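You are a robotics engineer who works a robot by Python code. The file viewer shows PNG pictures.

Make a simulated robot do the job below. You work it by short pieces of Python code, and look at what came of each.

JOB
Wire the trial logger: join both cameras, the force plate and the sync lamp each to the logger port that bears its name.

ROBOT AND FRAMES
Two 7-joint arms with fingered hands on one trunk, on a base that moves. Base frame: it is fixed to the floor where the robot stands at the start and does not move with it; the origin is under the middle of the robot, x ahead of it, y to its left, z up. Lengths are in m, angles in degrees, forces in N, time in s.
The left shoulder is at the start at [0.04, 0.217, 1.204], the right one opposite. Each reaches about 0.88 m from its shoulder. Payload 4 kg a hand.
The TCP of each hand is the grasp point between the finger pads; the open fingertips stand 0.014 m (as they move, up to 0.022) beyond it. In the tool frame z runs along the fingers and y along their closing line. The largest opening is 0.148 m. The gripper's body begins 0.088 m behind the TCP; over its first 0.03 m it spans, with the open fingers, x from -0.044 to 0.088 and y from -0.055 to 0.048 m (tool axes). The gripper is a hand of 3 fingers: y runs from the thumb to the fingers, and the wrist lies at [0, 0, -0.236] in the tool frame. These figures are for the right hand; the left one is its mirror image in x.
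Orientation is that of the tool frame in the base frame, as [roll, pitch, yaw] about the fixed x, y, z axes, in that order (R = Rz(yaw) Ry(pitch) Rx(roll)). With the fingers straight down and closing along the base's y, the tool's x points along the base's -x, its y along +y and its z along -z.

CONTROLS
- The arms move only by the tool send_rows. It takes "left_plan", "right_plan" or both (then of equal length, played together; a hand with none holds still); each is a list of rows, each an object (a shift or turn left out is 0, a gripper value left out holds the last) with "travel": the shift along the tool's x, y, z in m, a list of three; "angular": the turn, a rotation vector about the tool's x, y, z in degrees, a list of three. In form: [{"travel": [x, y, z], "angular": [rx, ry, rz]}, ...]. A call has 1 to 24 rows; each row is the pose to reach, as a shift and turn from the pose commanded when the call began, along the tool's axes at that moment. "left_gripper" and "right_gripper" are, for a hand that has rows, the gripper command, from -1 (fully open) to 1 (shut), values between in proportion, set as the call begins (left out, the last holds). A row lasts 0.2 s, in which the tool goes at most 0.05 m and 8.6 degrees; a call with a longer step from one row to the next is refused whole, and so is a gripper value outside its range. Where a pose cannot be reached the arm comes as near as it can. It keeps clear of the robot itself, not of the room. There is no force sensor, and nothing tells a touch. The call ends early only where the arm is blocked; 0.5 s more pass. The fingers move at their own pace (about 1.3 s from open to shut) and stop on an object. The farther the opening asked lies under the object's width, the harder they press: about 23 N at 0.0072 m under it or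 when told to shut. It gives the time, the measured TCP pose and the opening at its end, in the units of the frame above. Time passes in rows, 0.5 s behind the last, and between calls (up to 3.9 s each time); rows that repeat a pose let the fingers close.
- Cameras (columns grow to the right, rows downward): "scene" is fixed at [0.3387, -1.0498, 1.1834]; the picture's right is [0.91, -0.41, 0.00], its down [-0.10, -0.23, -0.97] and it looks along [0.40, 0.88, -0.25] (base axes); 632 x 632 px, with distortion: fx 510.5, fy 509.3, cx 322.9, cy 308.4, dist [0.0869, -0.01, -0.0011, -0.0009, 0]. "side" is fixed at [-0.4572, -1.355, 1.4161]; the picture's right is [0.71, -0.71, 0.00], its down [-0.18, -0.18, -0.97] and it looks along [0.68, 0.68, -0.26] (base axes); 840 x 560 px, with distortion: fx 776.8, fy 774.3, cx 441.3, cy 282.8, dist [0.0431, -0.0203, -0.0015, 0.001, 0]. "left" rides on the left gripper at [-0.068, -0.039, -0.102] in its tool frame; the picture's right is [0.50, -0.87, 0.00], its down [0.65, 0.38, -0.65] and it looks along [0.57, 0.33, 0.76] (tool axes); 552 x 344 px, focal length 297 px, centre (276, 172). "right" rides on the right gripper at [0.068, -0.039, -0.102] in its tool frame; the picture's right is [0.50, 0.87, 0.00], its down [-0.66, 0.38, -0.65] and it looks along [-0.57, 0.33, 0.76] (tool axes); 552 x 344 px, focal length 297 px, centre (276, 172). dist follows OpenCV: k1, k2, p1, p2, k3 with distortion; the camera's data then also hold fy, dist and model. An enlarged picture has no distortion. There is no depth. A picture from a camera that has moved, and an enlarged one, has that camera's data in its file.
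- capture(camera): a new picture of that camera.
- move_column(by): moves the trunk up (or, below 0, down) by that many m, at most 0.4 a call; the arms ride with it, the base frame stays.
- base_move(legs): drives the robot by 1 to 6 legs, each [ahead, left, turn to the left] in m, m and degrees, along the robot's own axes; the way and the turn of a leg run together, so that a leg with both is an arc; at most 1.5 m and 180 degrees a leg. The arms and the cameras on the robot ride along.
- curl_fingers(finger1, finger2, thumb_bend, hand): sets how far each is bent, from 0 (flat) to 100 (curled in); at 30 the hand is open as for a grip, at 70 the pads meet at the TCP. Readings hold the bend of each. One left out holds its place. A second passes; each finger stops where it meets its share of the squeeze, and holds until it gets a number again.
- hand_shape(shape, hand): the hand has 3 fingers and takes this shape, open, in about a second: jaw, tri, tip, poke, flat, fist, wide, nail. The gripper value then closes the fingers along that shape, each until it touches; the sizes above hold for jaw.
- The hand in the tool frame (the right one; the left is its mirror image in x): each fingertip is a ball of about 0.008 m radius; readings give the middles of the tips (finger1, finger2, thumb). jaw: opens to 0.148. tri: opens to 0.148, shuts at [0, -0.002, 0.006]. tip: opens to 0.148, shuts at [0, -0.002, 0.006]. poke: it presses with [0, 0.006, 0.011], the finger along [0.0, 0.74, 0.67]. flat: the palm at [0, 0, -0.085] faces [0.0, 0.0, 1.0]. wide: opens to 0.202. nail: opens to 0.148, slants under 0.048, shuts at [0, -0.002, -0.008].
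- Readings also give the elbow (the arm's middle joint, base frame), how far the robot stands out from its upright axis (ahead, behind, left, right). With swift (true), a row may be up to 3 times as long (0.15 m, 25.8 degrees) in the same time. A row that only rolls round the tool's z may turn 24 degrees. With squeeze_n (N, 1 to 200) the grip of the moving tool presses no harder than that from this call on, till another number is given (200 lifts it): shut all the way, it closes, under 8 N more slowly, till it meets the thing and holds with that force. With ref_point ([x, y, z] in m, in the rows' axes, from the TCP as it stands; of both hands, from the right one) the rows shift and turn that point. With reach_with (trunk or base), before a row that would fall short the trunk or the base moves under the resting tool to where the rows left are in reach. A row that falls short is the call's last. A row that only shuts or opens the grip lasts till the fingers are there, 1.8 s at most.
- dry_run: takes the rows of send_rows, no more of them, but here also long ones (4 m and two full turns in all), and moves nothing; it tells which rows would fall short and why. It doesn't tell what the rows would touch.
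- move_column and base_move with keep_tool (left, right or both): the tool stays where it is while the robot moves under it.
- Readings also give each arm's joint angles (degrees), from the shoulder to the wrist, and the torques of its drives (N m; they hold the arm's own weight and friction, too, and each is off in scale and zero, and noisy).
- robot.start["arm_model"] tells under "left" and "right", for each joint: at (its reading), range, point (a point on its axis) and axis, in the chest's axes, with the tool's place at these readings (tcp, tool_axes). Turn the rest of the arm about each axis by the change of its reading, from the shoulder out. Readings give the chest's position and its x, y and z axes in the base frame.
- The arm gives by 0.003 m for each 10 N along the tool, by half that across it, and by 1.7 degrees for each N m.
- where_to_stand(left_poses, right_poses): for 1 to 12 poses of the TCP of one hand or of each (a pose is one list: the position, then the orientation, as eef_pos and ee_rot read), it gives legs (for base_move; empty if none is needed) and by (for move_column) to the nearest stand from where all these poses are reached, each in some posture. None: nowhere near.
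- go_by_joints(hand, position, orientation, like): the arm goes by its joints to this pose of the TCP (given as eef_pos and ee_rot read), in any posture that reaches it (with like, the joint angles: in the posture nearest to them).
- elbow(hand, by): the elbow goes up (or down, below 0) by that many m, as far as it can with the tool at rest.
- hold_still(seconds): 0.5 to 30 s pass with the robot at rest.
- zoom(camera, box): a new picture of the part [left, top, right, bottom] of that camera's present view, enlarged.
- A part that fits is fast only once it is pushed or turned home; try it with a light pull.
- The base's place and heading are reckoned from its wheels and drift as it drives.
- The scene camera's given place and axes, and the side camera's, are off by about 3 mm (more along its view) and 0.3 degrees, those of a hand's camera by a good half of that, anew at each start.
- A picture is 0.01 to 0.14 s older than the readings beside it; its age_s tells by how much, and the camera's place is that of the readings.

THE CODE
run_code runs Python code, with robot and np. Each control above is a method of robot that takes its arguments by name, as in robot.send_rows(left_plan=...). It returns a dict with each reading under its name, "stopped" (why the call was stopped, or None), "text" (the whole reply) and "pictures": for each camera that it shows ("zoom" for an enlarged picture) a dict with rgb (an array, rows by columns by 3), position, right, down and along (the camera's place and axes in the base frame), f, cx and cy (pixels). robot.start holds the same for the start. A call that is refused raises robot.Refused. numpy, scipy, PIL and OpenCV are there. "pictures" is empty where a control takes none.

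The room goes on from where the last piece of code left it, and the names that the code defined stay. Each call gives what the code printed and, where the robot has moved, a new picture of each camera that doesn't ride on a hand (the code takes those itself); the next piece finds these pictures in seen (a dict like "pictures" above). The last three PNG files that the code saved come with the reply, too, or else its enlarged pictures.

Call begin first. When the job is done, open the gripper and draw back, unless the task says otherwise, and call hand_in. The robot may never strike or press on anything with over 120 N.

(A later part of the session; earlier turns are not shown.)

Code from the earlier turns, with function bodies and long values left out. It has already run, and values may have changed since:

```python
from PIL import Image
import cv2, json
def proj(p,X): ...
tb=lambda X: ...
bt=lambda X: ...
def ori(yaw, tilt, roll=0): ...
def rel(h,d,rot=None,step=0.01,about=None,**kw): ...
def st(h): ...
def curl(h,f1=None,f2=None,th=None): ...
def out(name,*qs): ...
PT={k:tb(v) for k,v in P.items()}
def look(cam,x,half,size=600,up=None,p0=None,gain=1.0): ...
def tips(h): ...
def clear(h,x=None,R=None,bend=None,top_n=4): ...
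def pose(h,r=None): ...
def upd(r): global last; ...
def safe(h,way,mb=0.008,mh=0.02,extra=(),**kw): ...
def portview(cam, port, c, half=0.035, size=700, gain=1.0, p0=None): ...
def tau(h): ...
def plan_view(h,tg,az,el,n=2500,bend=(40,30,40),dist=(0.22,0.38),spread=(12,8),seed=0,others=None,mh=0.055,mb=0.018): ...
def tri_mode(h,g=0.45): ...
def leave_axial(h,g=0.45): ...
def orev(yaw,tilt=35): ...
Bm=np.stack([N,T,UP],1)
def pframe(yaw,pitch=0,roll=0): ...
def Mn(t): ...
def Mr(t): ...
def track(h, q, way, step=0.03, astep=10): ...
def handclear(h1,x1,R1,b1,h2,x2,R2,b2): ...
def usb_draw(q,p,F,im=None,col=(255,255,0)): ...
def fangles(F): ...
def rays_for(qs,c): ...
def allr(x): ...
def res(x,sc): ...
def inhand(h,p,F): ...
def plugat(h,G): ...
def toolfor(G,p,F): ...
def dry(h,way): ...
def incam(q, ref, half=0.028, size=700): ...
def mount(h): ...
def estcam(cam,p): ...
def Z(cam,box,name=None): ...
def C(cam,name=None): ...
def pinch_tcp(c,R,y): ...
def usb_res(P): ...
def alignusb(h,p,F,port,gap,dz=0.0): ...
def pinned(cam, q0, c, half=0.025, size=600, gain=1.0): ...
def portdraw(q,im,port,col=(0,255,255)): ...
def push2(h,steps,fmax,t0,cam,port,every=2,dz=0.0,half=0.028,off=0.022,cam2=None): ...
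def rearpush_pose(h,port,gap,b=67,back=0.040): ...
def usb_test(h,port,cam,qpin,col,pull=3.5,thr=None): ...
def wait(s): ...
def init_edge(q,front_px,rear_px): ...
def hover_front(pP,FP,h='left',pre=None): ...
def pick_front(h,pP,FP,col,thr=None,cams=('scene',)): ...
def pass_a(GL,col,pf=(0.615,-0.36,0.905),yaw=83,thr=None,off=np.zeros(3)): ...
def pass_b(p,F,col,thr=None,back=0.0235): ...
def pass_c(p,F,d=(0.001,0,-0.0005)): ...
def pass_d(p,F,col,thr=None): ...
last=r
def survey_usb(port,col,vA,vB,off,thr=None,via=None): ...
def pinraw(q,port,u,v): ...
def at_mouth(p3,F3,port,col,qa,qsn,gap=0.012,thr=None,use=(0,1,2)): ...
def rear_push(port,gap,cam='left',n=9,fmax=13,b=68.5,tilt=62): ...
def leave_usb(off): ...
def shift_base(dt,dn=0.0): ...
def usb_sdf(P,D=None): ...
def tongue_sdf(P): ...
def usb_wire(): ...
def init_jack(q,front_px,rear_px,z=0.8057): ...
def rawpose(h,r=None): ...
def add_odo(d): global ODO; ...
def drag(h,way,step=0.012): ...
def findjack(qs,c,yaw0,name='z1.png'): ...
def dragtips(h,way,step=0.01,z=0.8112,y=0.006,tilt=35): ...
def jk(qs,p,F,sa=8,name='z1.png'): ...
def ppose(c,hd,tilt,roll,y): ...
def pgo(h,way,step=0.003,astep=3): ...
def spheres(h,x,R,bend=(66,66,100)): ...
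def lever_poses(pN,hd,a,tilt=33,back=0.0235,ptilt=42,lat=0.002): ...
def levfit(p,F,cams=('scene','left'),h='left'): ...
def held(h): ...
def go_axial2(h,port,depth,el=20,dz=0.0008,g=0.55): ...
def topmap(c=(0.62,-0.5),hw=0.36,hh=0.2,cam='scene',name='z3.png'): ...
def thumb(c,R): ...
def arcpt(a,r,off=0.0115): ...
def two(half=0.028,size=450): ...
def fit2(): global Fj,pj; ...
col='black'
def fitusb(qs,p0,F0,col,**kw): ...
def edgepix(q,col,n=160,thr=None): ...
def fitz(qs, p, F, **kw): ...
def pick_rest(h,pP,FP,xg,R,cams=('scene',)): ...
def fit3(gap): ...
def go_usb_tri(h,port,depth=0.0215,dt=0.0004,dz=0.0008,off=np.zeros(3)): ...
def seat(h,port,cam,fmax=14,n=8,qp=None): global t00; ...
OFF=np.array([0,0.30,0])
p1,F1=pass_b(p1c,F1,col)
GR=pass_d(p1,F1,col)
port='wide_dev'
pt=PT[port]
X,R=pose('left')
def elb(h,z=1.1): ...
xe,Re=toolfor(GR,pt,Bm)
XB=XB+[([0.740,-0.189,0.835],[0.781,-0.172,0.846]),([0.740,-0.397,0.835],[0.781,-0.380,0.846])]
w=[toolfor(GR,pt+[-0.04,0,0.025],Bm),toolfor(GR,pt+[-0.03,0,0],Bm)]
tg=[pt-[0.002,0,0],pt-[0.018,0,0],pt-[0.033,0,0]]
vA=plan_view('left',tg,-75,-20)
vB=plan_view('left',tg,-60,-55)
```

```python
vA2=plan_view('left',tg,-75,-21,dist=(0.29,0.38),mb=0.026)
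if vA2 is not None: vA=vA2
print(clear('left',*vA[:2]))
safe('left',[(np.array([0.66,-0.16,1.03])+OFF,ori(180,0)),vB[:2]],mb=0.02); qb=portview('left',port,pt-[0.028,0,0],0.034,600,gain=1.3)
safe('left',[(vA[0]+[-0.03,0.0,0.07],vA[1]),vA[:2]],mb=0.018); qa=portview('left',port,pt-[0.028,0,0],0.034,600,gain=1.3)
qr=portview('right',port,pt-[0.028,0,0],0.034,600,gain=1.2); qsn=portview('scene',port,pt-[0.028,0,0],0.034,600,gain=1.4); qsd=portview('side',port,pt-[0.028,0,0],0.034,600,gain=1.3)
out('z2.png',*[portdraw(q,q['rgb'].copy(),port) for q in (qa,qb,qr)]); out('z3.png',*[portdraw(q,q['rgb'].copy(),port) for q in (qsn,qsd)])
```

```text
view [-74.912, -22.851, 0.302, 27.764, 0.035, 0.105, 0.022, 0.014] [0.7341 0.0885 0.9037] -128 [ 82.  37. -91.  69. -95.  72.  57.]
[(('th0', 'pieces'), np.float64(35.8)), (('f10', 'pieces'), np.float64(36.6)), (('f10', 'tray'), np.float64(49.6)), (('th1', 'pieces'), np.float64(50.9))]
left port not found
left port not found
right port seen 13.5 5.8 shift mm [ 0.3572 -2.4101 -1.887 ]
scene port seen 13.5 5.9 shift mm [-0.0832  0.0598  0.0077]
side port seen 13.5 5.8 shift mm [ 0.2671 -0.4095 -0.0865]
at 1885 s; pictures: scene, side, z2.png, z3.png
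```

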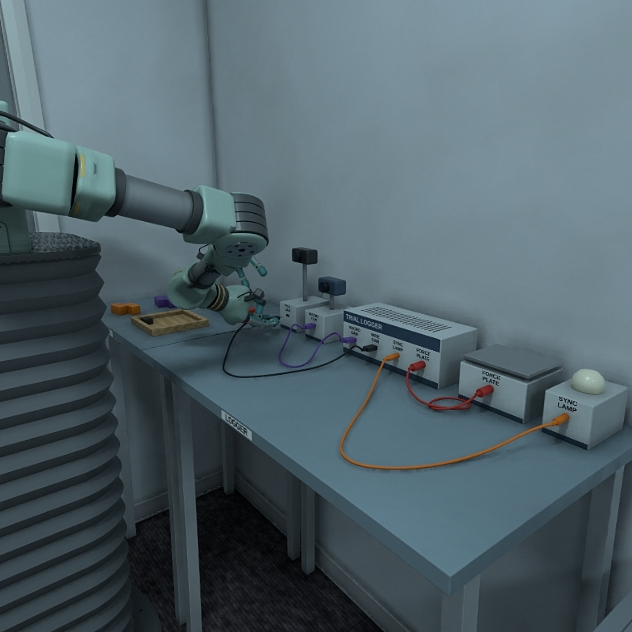

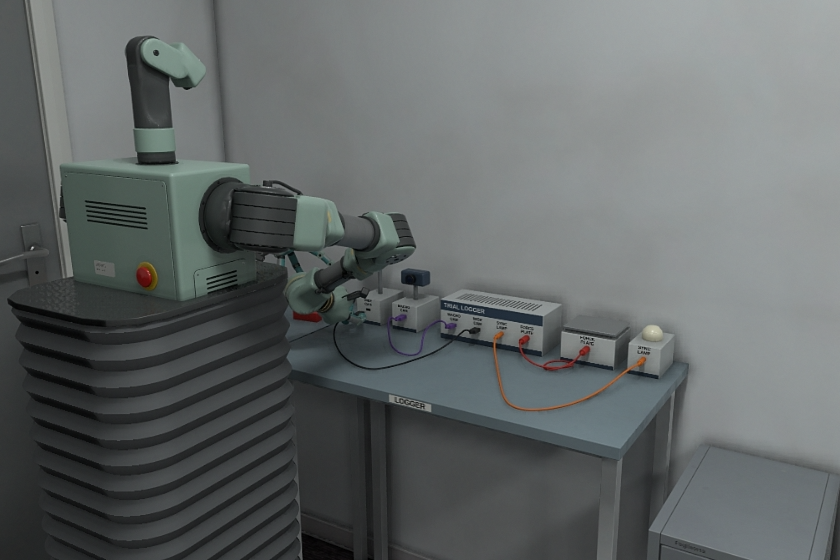

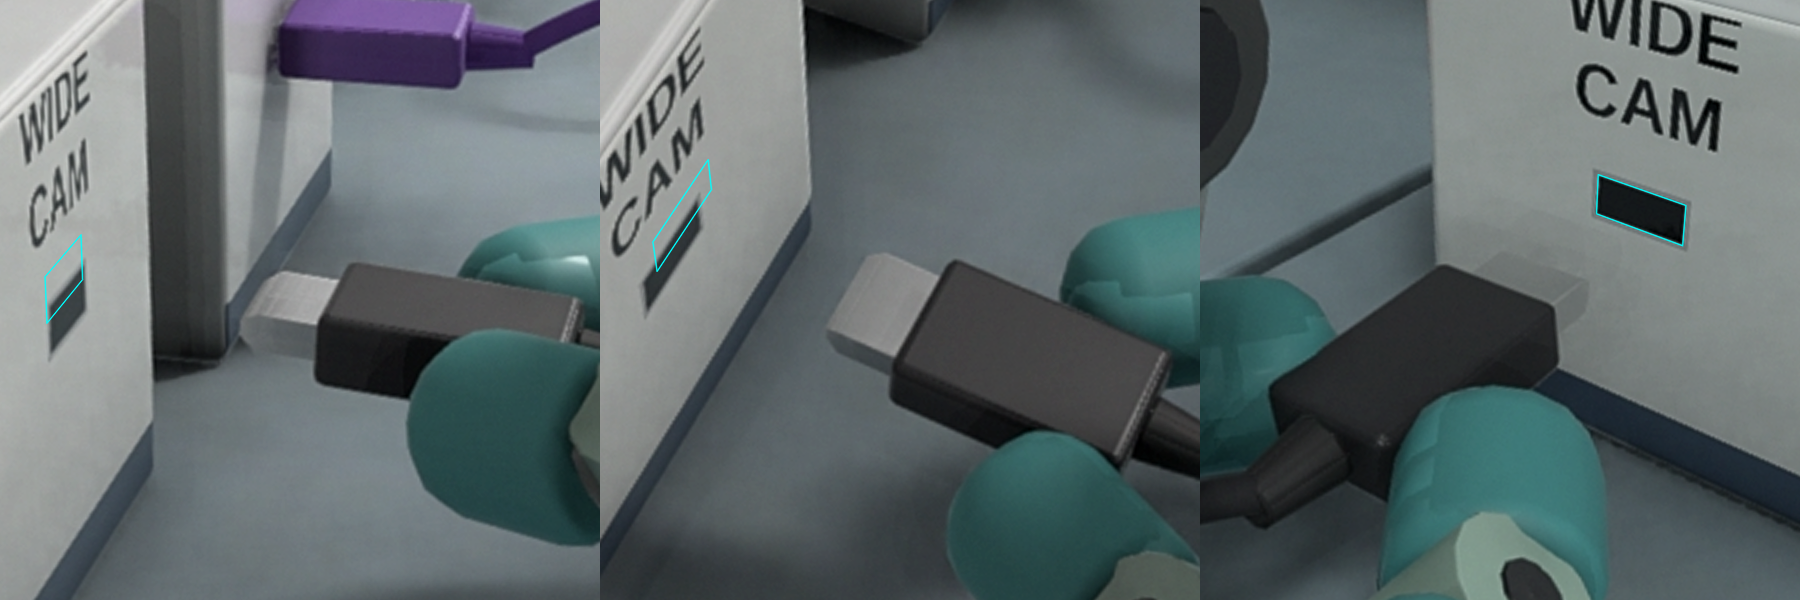

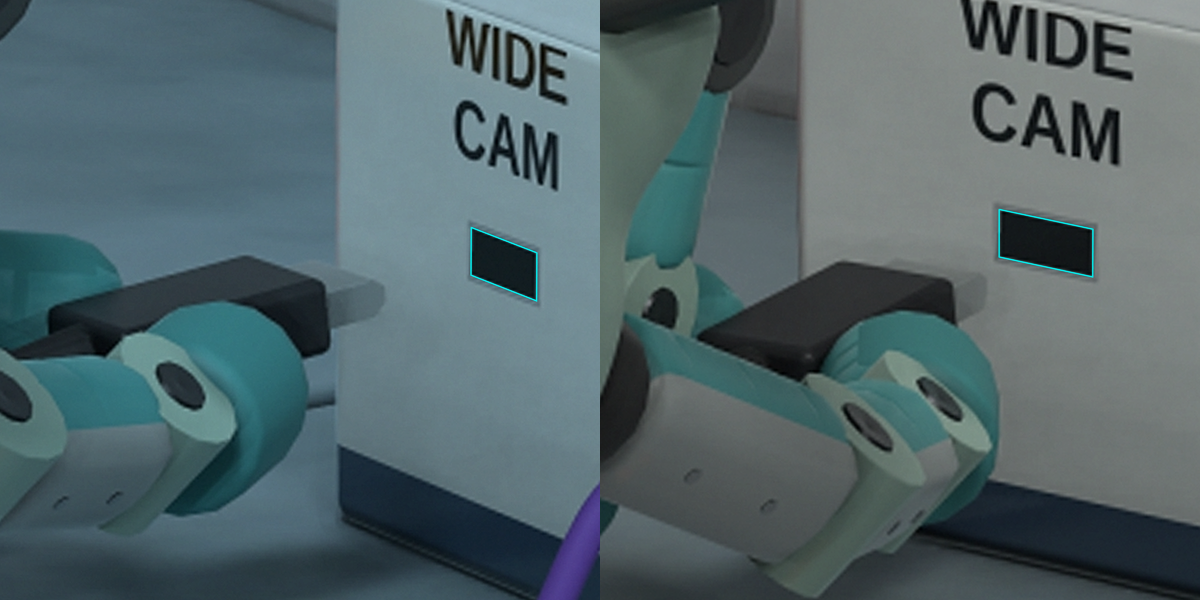

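```python
def darkc(q,u,v):
    g=cv2.GaussianBlur(q['rgb'].astype(np.float32),(0,0),1).mean(2); ci=g[v-2:v+3,u-2:u+3].mean(); bg=np.median(g[v+60:v+80,max(u-10,0):u+20])
    n_,lab=cv2.connectedComponents((g<(ci+bg)/2).astype(np.uint8)); vv,uu=np.nonzero(lab==lab[v,u]); print(len(uu),uu.mean()+.5,vv.mean()+.5); return uu.mean()+.5,vv.mean()+.5
qa=pinraw(qa,port,*darkc(qa,67,311)); qb=pinraw(qb,port,*darkc(qb,73,254))
pp,FF=plugat('right',GR)
p3,F3=fitusb([qa,qb,qr,qsn,qsd],pp,FF,col,shift=0.0004); print((p3-pt)*1000,(pp-pt)*1000)
im=np.array(Image.open('z1.png')); Image.fromarray(im[:,:1800]).save('z1.png'); Image.fromarray(im[:,1800:]).save('z2.png')
```

```text
1731 67.34402079722703 309.22385904101674
pin shift [ 0.6614 -1.2595  3.3009]
1918 71.99322210636079 256.13868613138686
pin shift [ 0.5507 -4.0535  2.7174]
face [ 0.7499 -0.0737  0.8411] ypr [0.4, 4.4, -2.1] inl [196, 216, 254, 206, 139] shifts [-0.3 -0.2  0.5  0.7 -0.  -0.3  0.2 -0.1  0.3 -0.1]
[-30.3997  -2.1307   0.8061] [-29.8471   0.2994   0.6059]
at 1885 s; pictures: z1.png, z2.png
```

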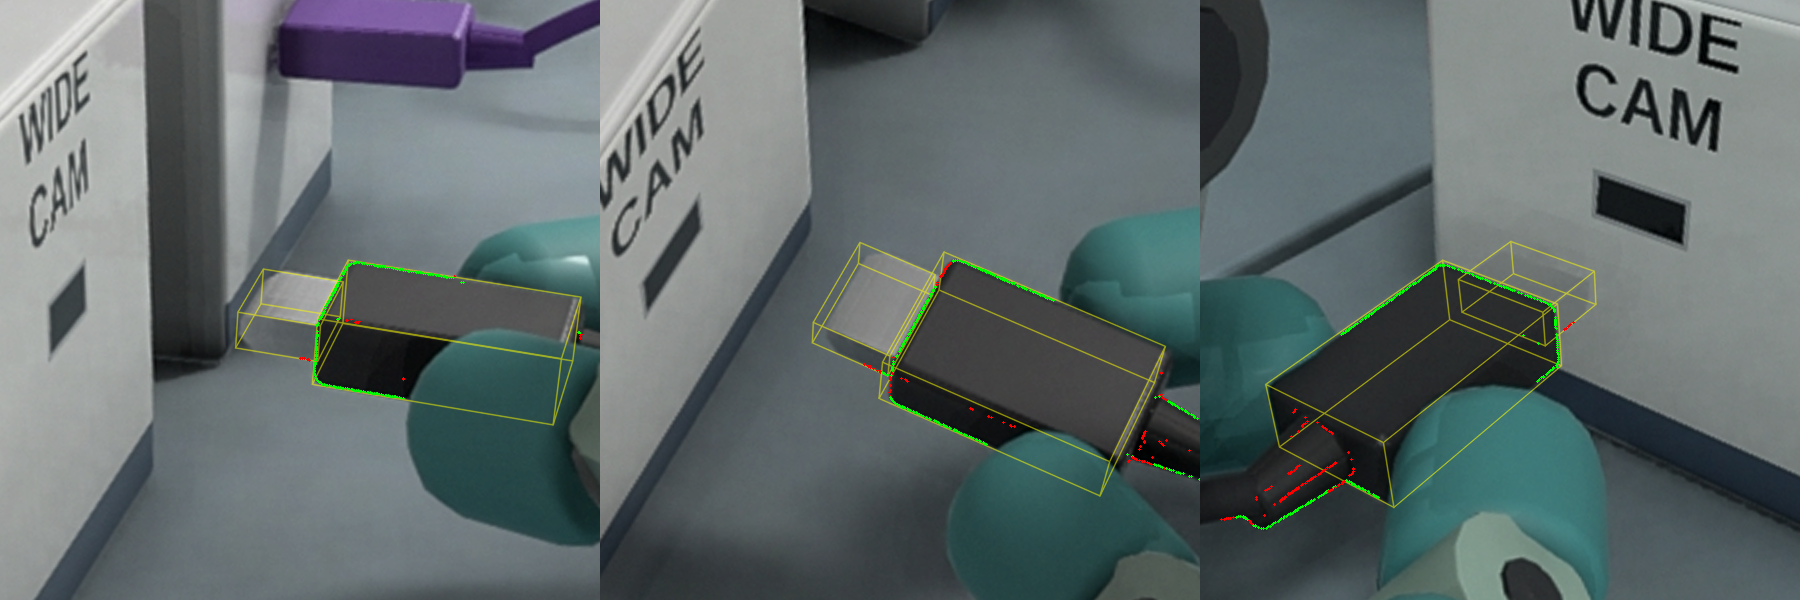

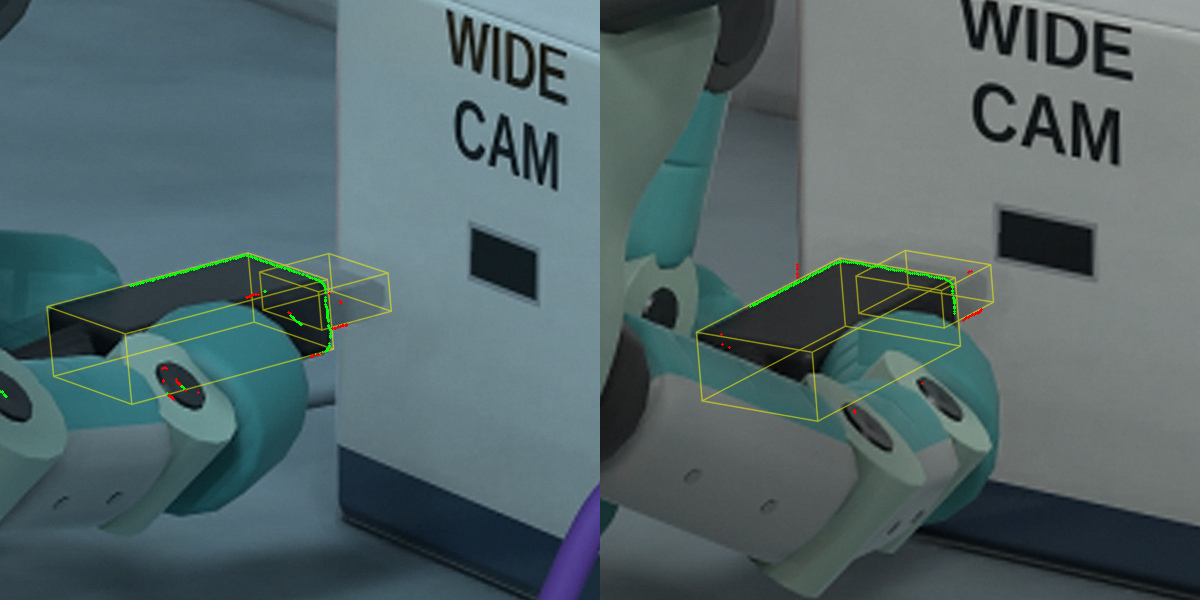

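```python
p4,F4=at_mouth(p3,F3,port,col,qa,qsn,0.0135); st('right'); print(clear('right'))
```

```text
right port seen 13.5 5.7 shift mm [ 0.2543 -1.6288 -1.2435]
face [ 0.7667 -0.071   0.8415] ypr [0.1, 0.4, -0.2] inl [132, 181, 223] shifts [-0.1 -0.1 -0.3  0.2  0.1 -0.2]
[-13.5444   0.5621   1.2217] tips [[-20.0, -11.2, -1.0], [-22.0, 16.2, -0.1]]
right tb [ 0.7394 -0.0702  0.8502] yaw 170.2 tilt -58.7 roll -7.1 q [80, 4, -120, 89, 38, -85, -32] bend [65.0, 64.0, 100.0] tips [[0.0133, 0.0034, 0.01], [-0.014, 0.0061, 0.0104], [0.0002, 0.0281, -0.038]]
[(('f11', 'table'), np.float64(27.9)), (('f10', 'table'), np.float64(28.2)), (('f10', 'wide'), np.float64(30.9)), (('f20', 'table'), np.float64(31.9))]
at 1887 s; pictures: scene, side, z2.png, z1.png
```

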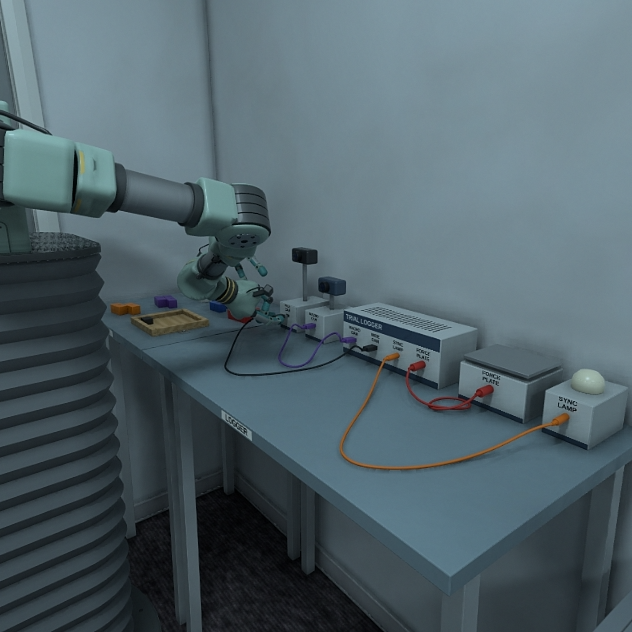

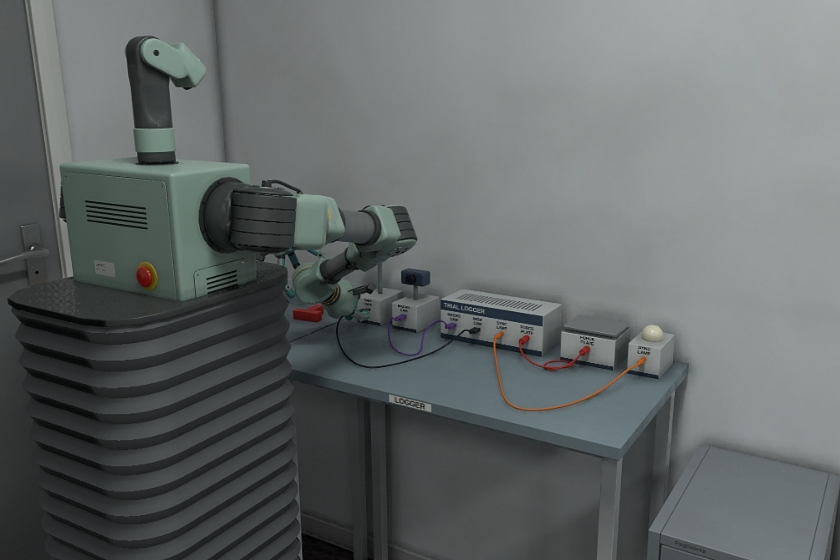

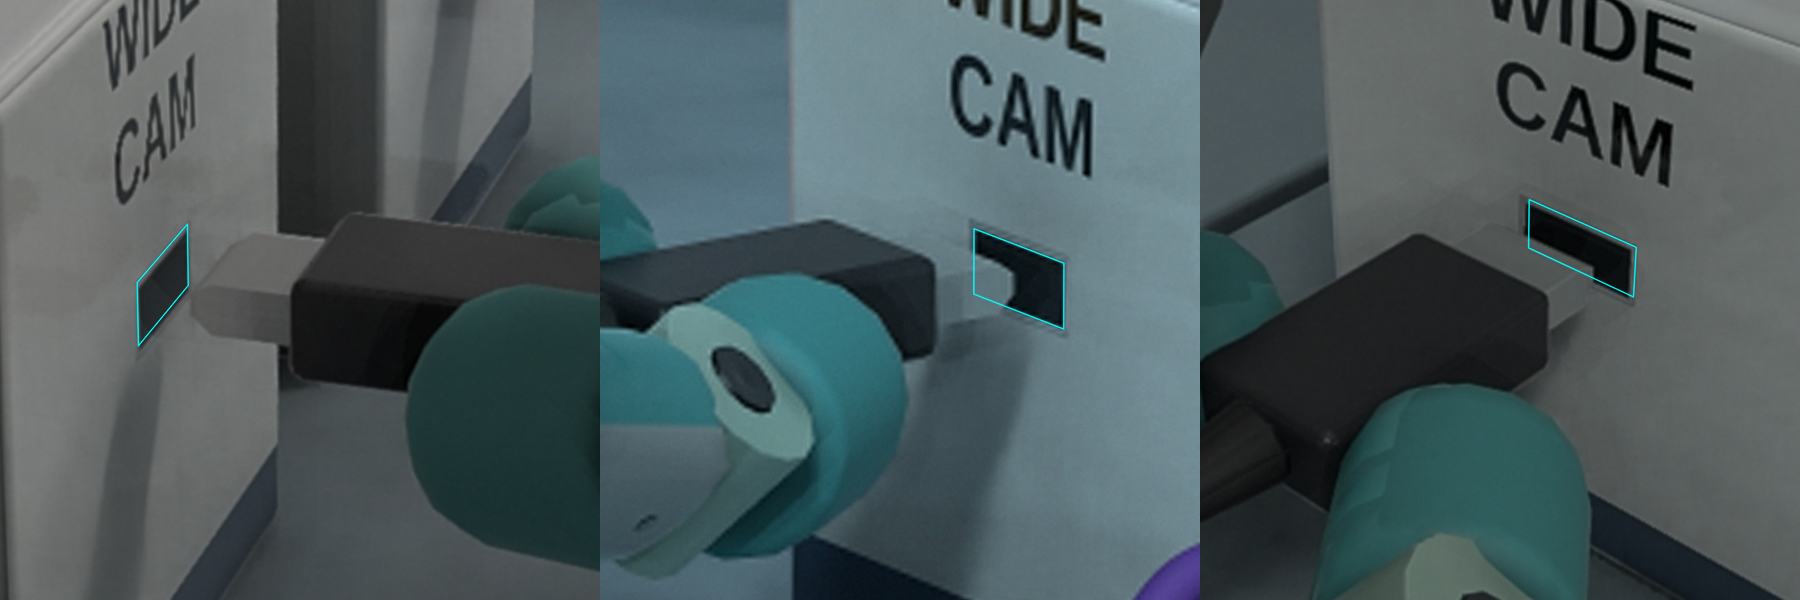

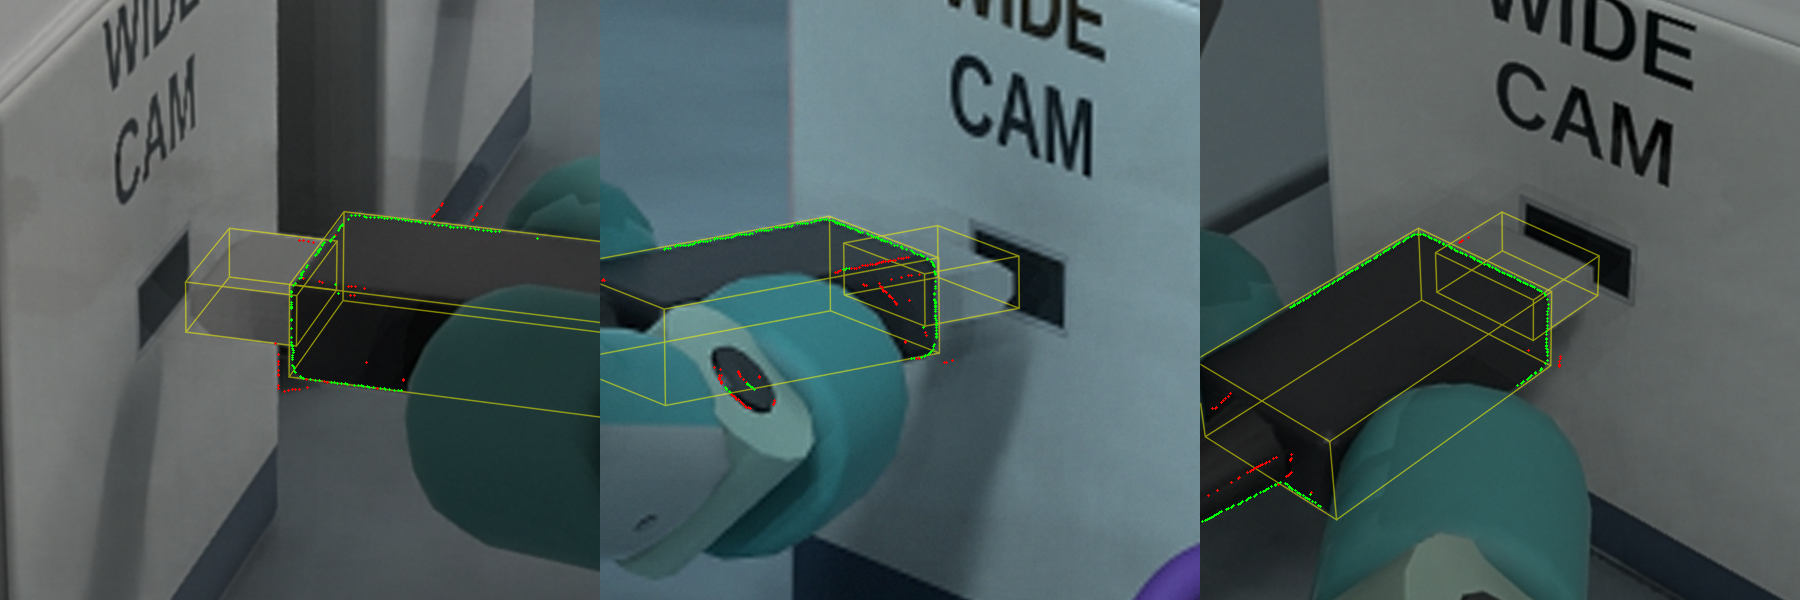

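```python
p4,F4=at_mouth(p4,F4,port,col,qa,qsn,0.0115)
e=(p4-pt)*1000
if abs(e[1])<0.7 and abs(e[2]-0.3)<0.7:
    alignusb('right',p4,F4,port,0.0102,dz=0.0002); t0=tau('right')
    push2('right',[0.0013]*7,8,t0,'left',port,cam2='right',dz=0.00012,half=0.022,off=0.014)
```

```text
right port not found
face [ 0.769  -0.0706  0.8409] ypr [0.2, 0.2, 0.0] inl [125, 157, 216] shifts [-0.5 -0.  -1.1 -0.7  0.9  0.8]
[-11.2496   0.9681   0.5459] tips [[-20.3, -12.1, -1.0], [-22.2, 15.2, -0.0]]
at 1888 s; pictures: scene, side, z2.png, z1.png
```

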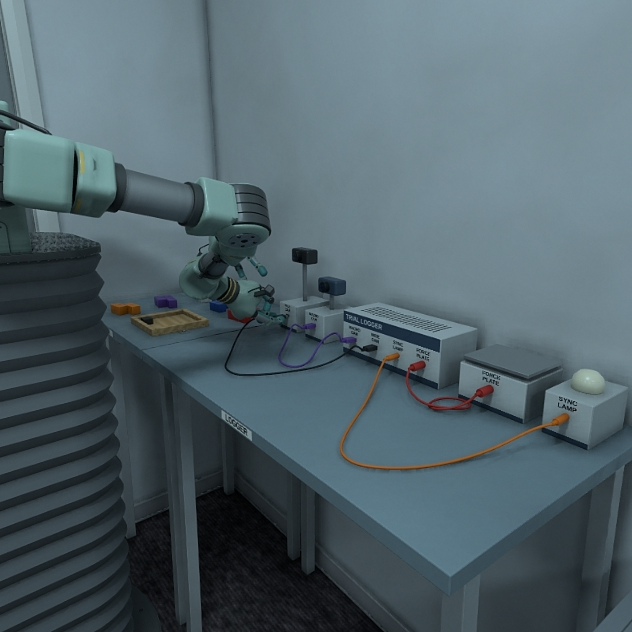

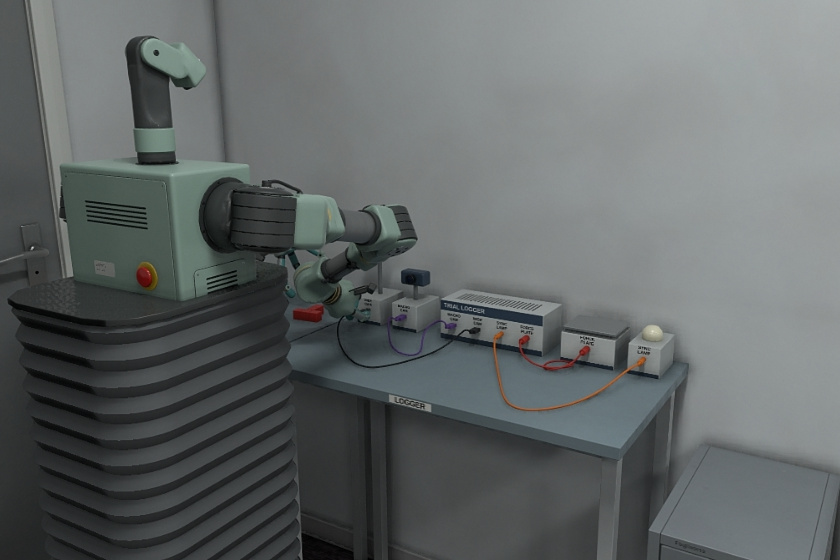

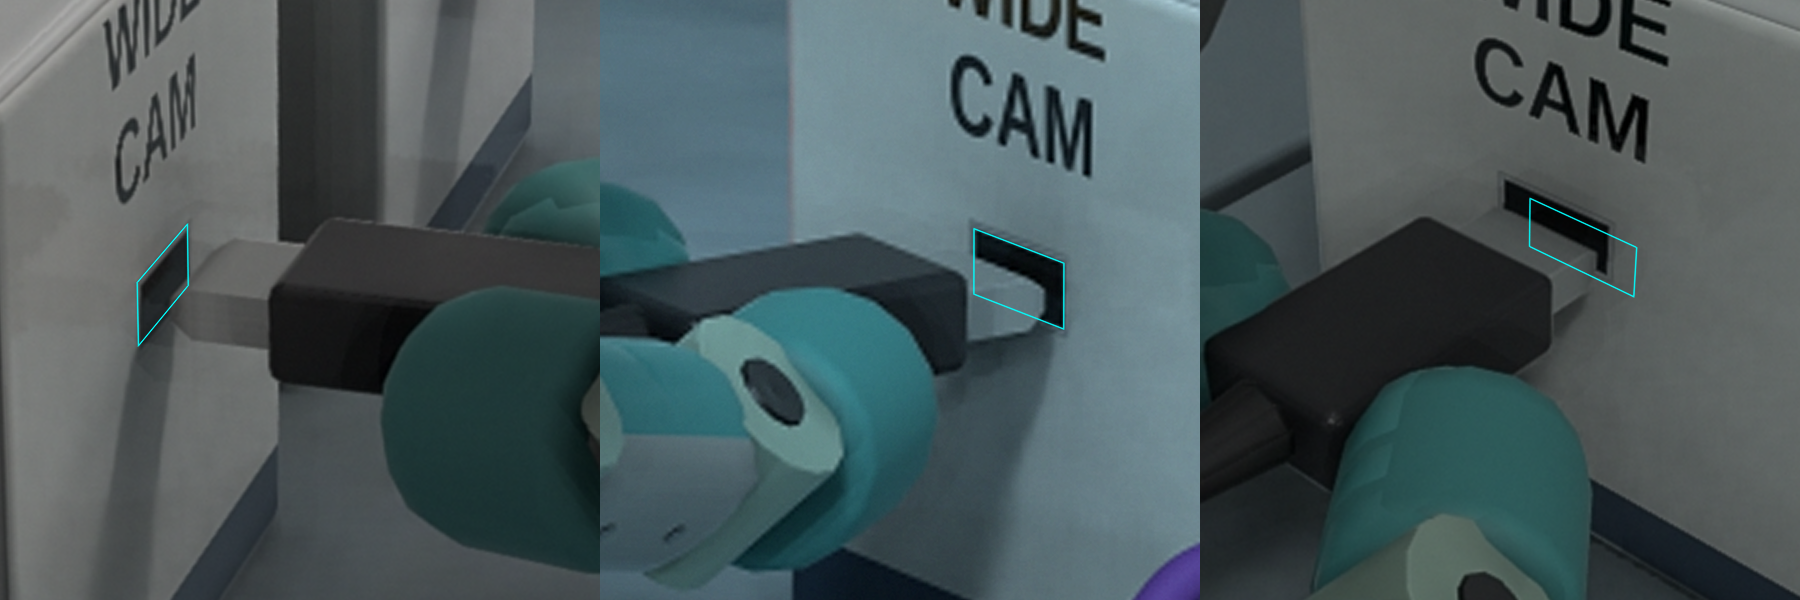

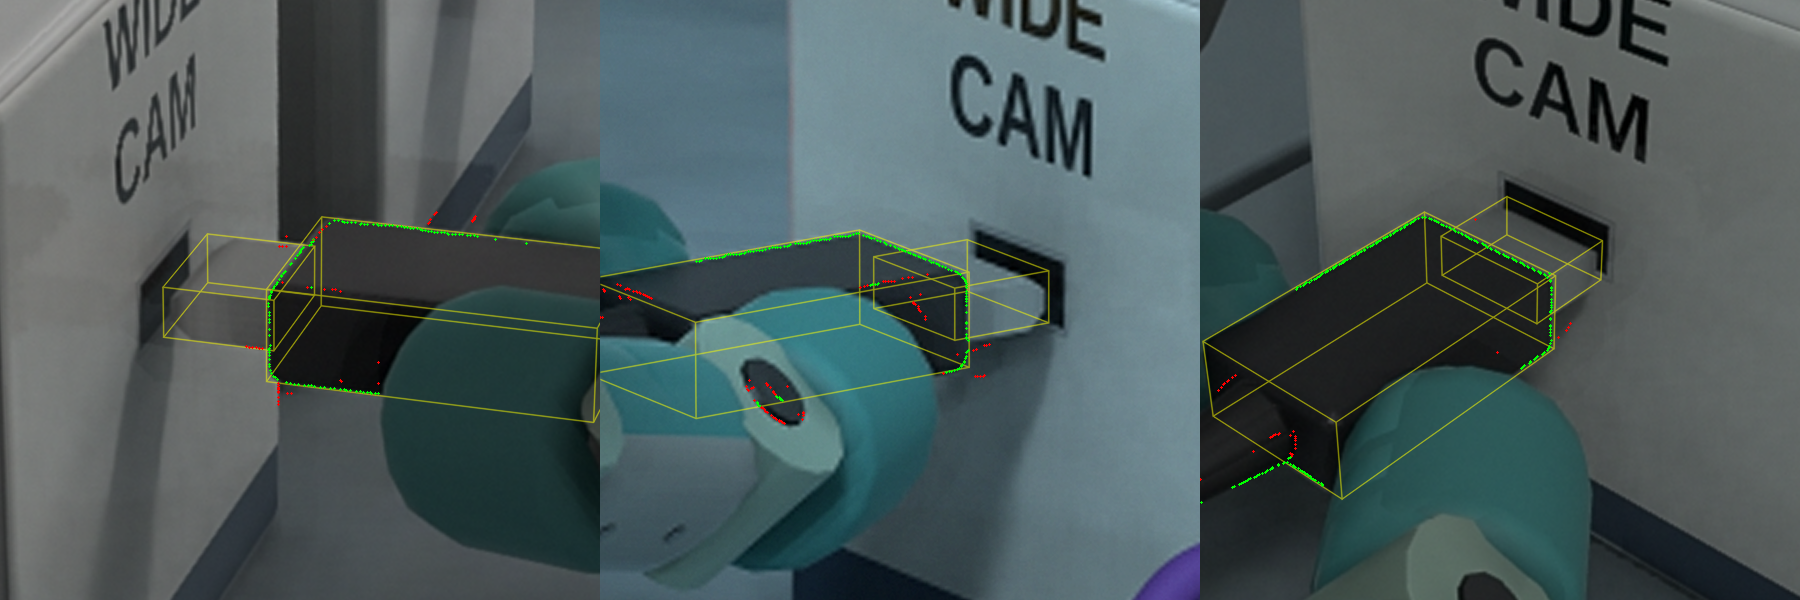

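```python
c=pt-[0.012,0,0]; qr=look('right',c,0.028,600); u0,v0=proj(qr,bt(pt))[0]; qr=pinraw(qr,port,u0-26.5,v0-19.5)
qq=[pinned('left',qa,c),pinned('scene',qsn,c,gain=1.4),qr]
p4,F4=fitusb(qq,pt-[0.0115,0,0],Bm,col,shift=0.0003,srch=0.0024); print((p4-pt)*1000,((tips('right')[:2]-p4)*1000).round(1).tolist())
out('z2.png',*[portdraw(q,q['rgb'].copy(),port) for q in qq])
```

```text
pin shift [ 0.893  -2.6739 -1.5561]
face [ 0.7691 -0.0723  0.8403] ypr [0.2, -0.2, 0.0] inl [116, 166, 239] shifts [-0.2 -0.2 -0.1  0.1 -0.3 -0.1]
[-11.1039  -0.7666  -0.041 ] [[-20.5, -10.4, -0.4], [-22.4, 17.0, 0.6]]
at 1888 s; pictures: z1.png, z2.png
```

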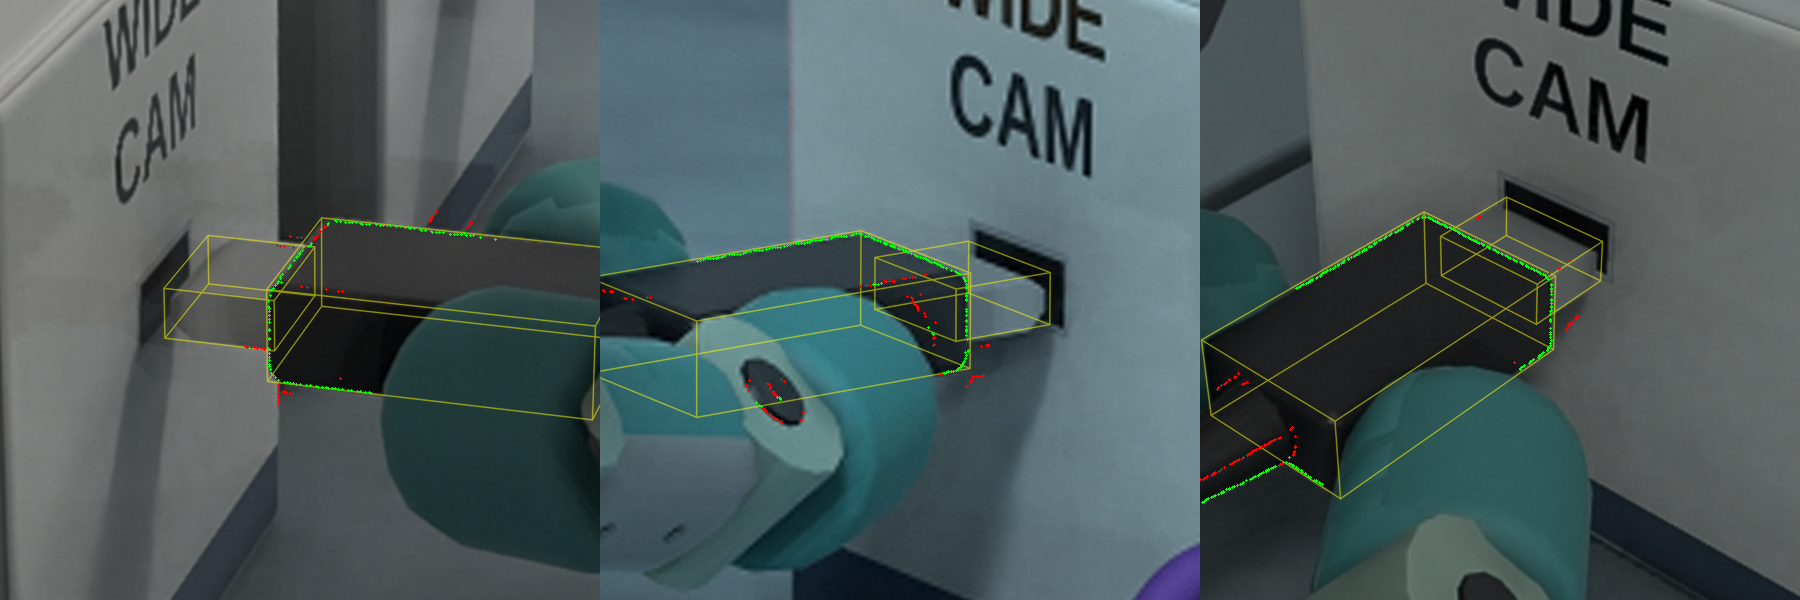

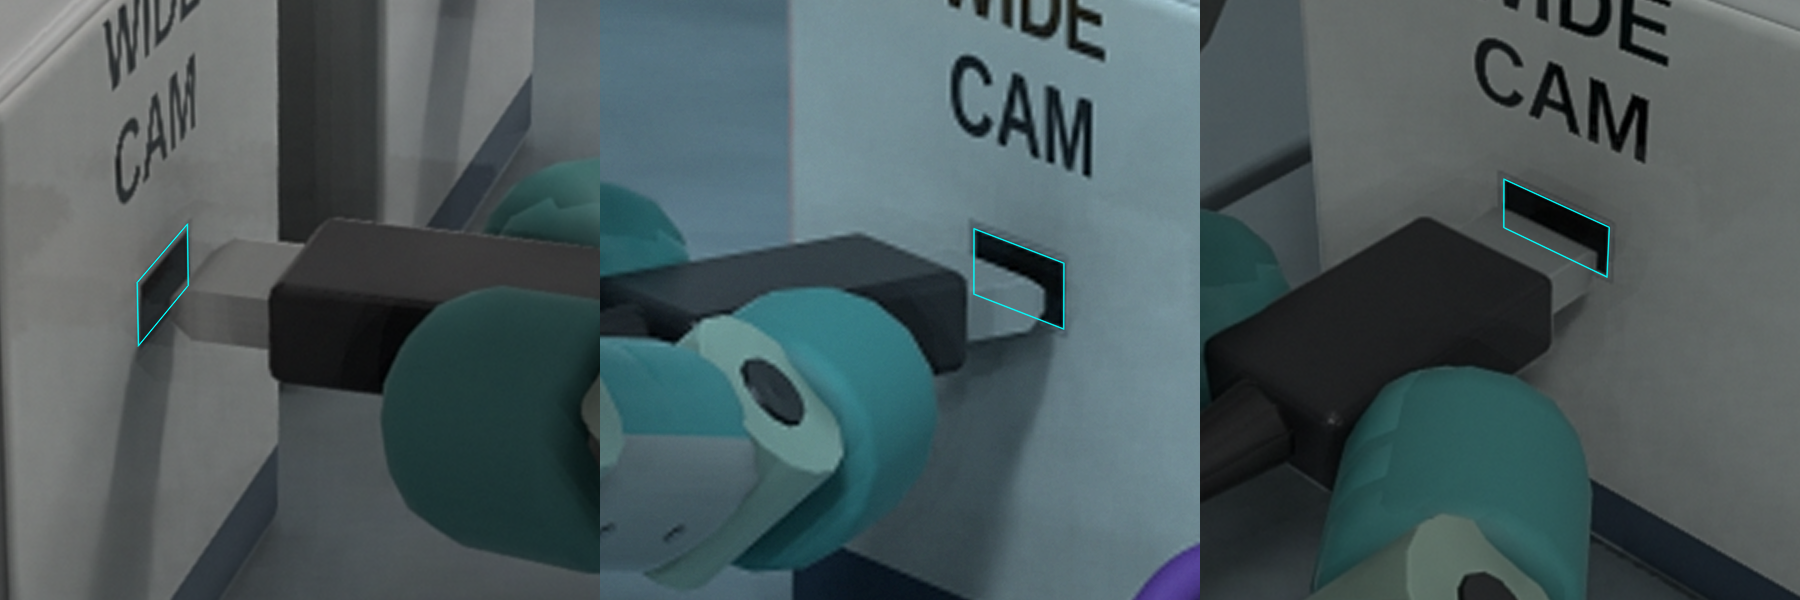

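```python
rel('right',[0.0006,0.0006,0.0001]); t0=tau('right')
push2('right',[0.0013]*8,8,t0,'left',port,cam2='right',dz=0.00012,half=0.022,off=0.014)
```

```text
0 [-0.6 -0.1  0.4] [[-29.7, -0.2], [-31.6, 0.7], [-83.9, 5.0]] 0.7433 0.7434
1 [-0.7  0.3 -0. ] [[-28.4, -0.1], [-30.3, 0.9], [-82.6, 5.1]] 0.7431 0.7447
2 [ 0.6  0.9 -1.5] [[-27.1, -0.0], [-29.0, 1.0], [-81.3, 5.2]] 0.7434 0.746
3 [-2.2  0.3 -0.7] [[-25.8, 0.1], [-27.7, 1.1], [-80.0, 5.3]] 0.7461 0.7473
4 [-4.8 -0.3 -0. ] [[-24.5, 0.2], [-27.7, 1.1], [-78.7, 5.4]] 0.7467 0.7486
5 [-5.9 -0.4  0.1] [[-24.9, -0.5], [-26.8, 1.5], [-77.4, 5.6]] 0.7475 0.7499
6 [-5.6 -0.1 -0.5] [[-23.6, -0.4], [-25.5, 1.6], [-76.1, 5.7]] 0.7475 0.7512
7 [-8.1 -0.1  0.4] [[-22.3, -0.2], [-24.2, 1.7], [-74.8, 5.8]] 0.7494 0.7525
at 1893 s; pictures: scene, side, z1.png
```

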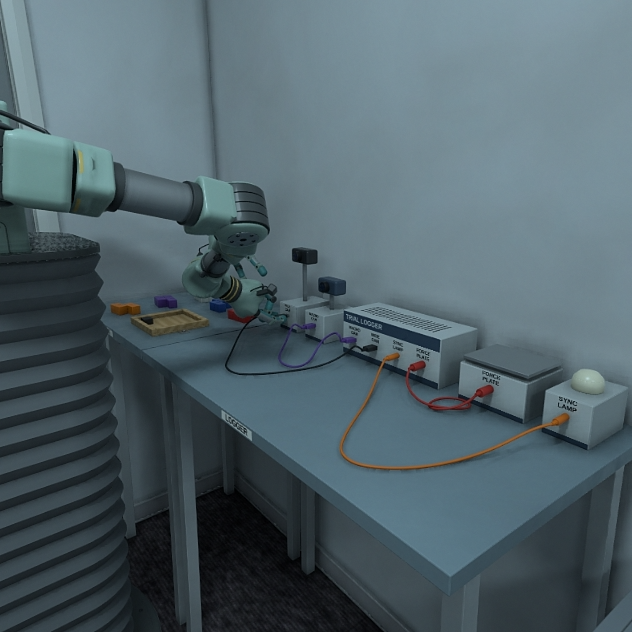

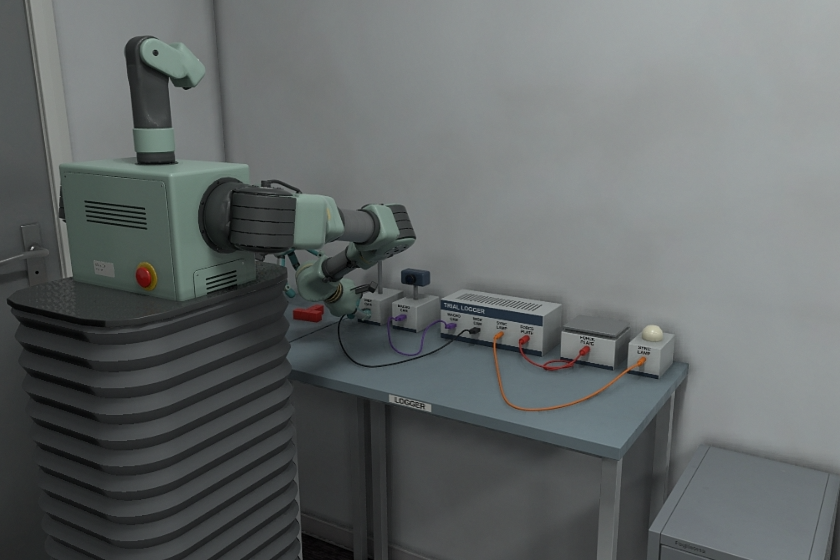

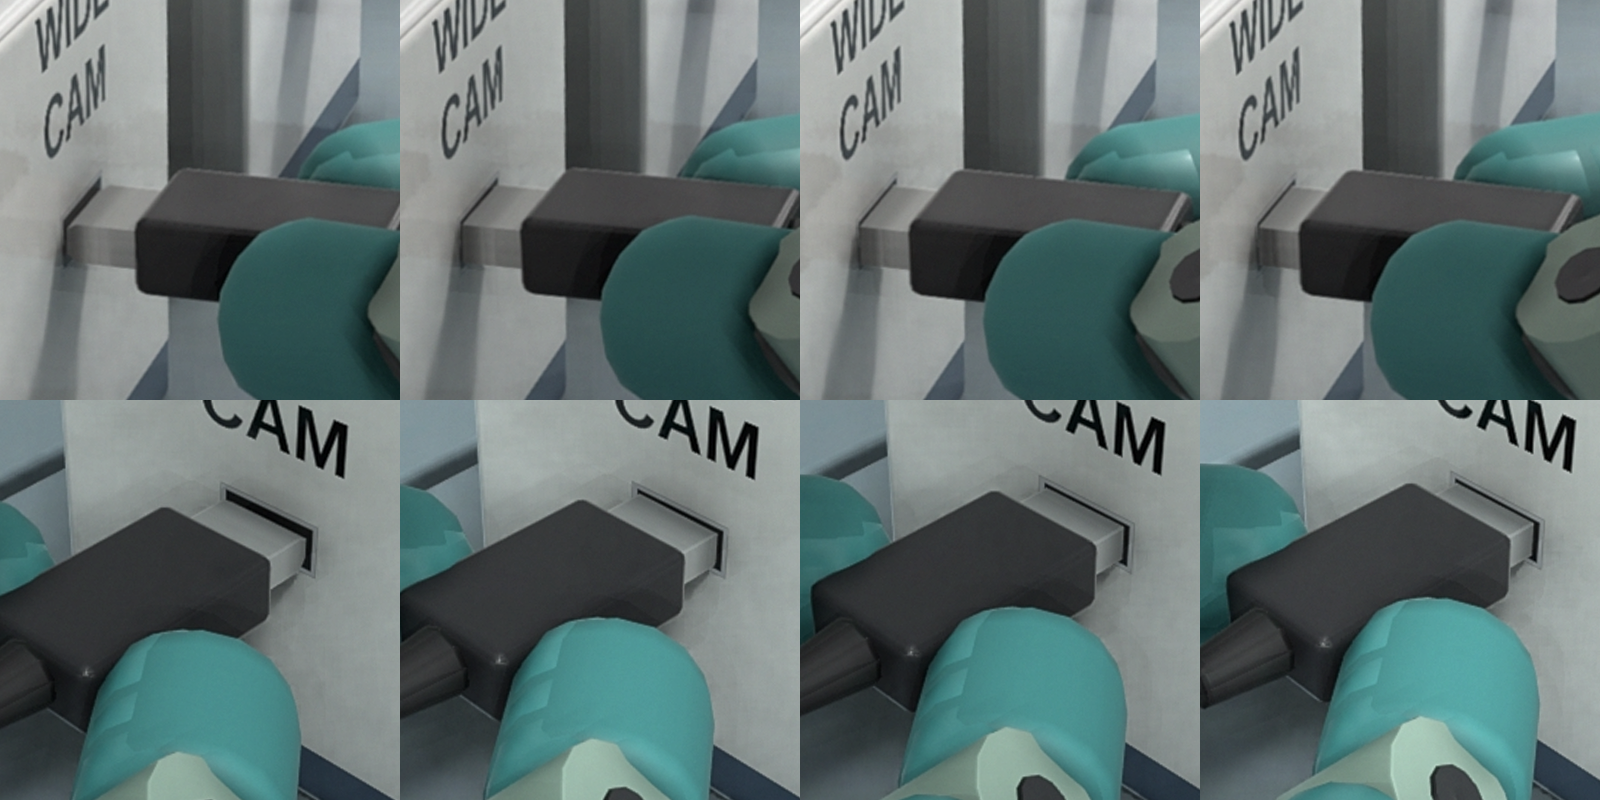

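```python
push2('right',[0.0012]*3,11,t0,'left',port,cam2='right',every=1,dz=0.00012,half=0.022,off=0.014)
```

```text
0 [-6.2  0.3 -1. ] [[-21.1, -0.1], [-23.0, 1.8], [-73.6, 5.9]] 0.7495 0.7537
1 [-1.6  1.1 -1.5] [[-20.5, 1.8], [-20.8, 0.7], [-72.4, 6.0]] 0.7544 0.7549
2 [-2.9  0.6 -1.3] [[-19.3, 1.9], [-19.6, 0.8], [-71.2, 6.2]] 0.7544 0.7561
at 1895 s; pictures: scene, side, z1.png
```

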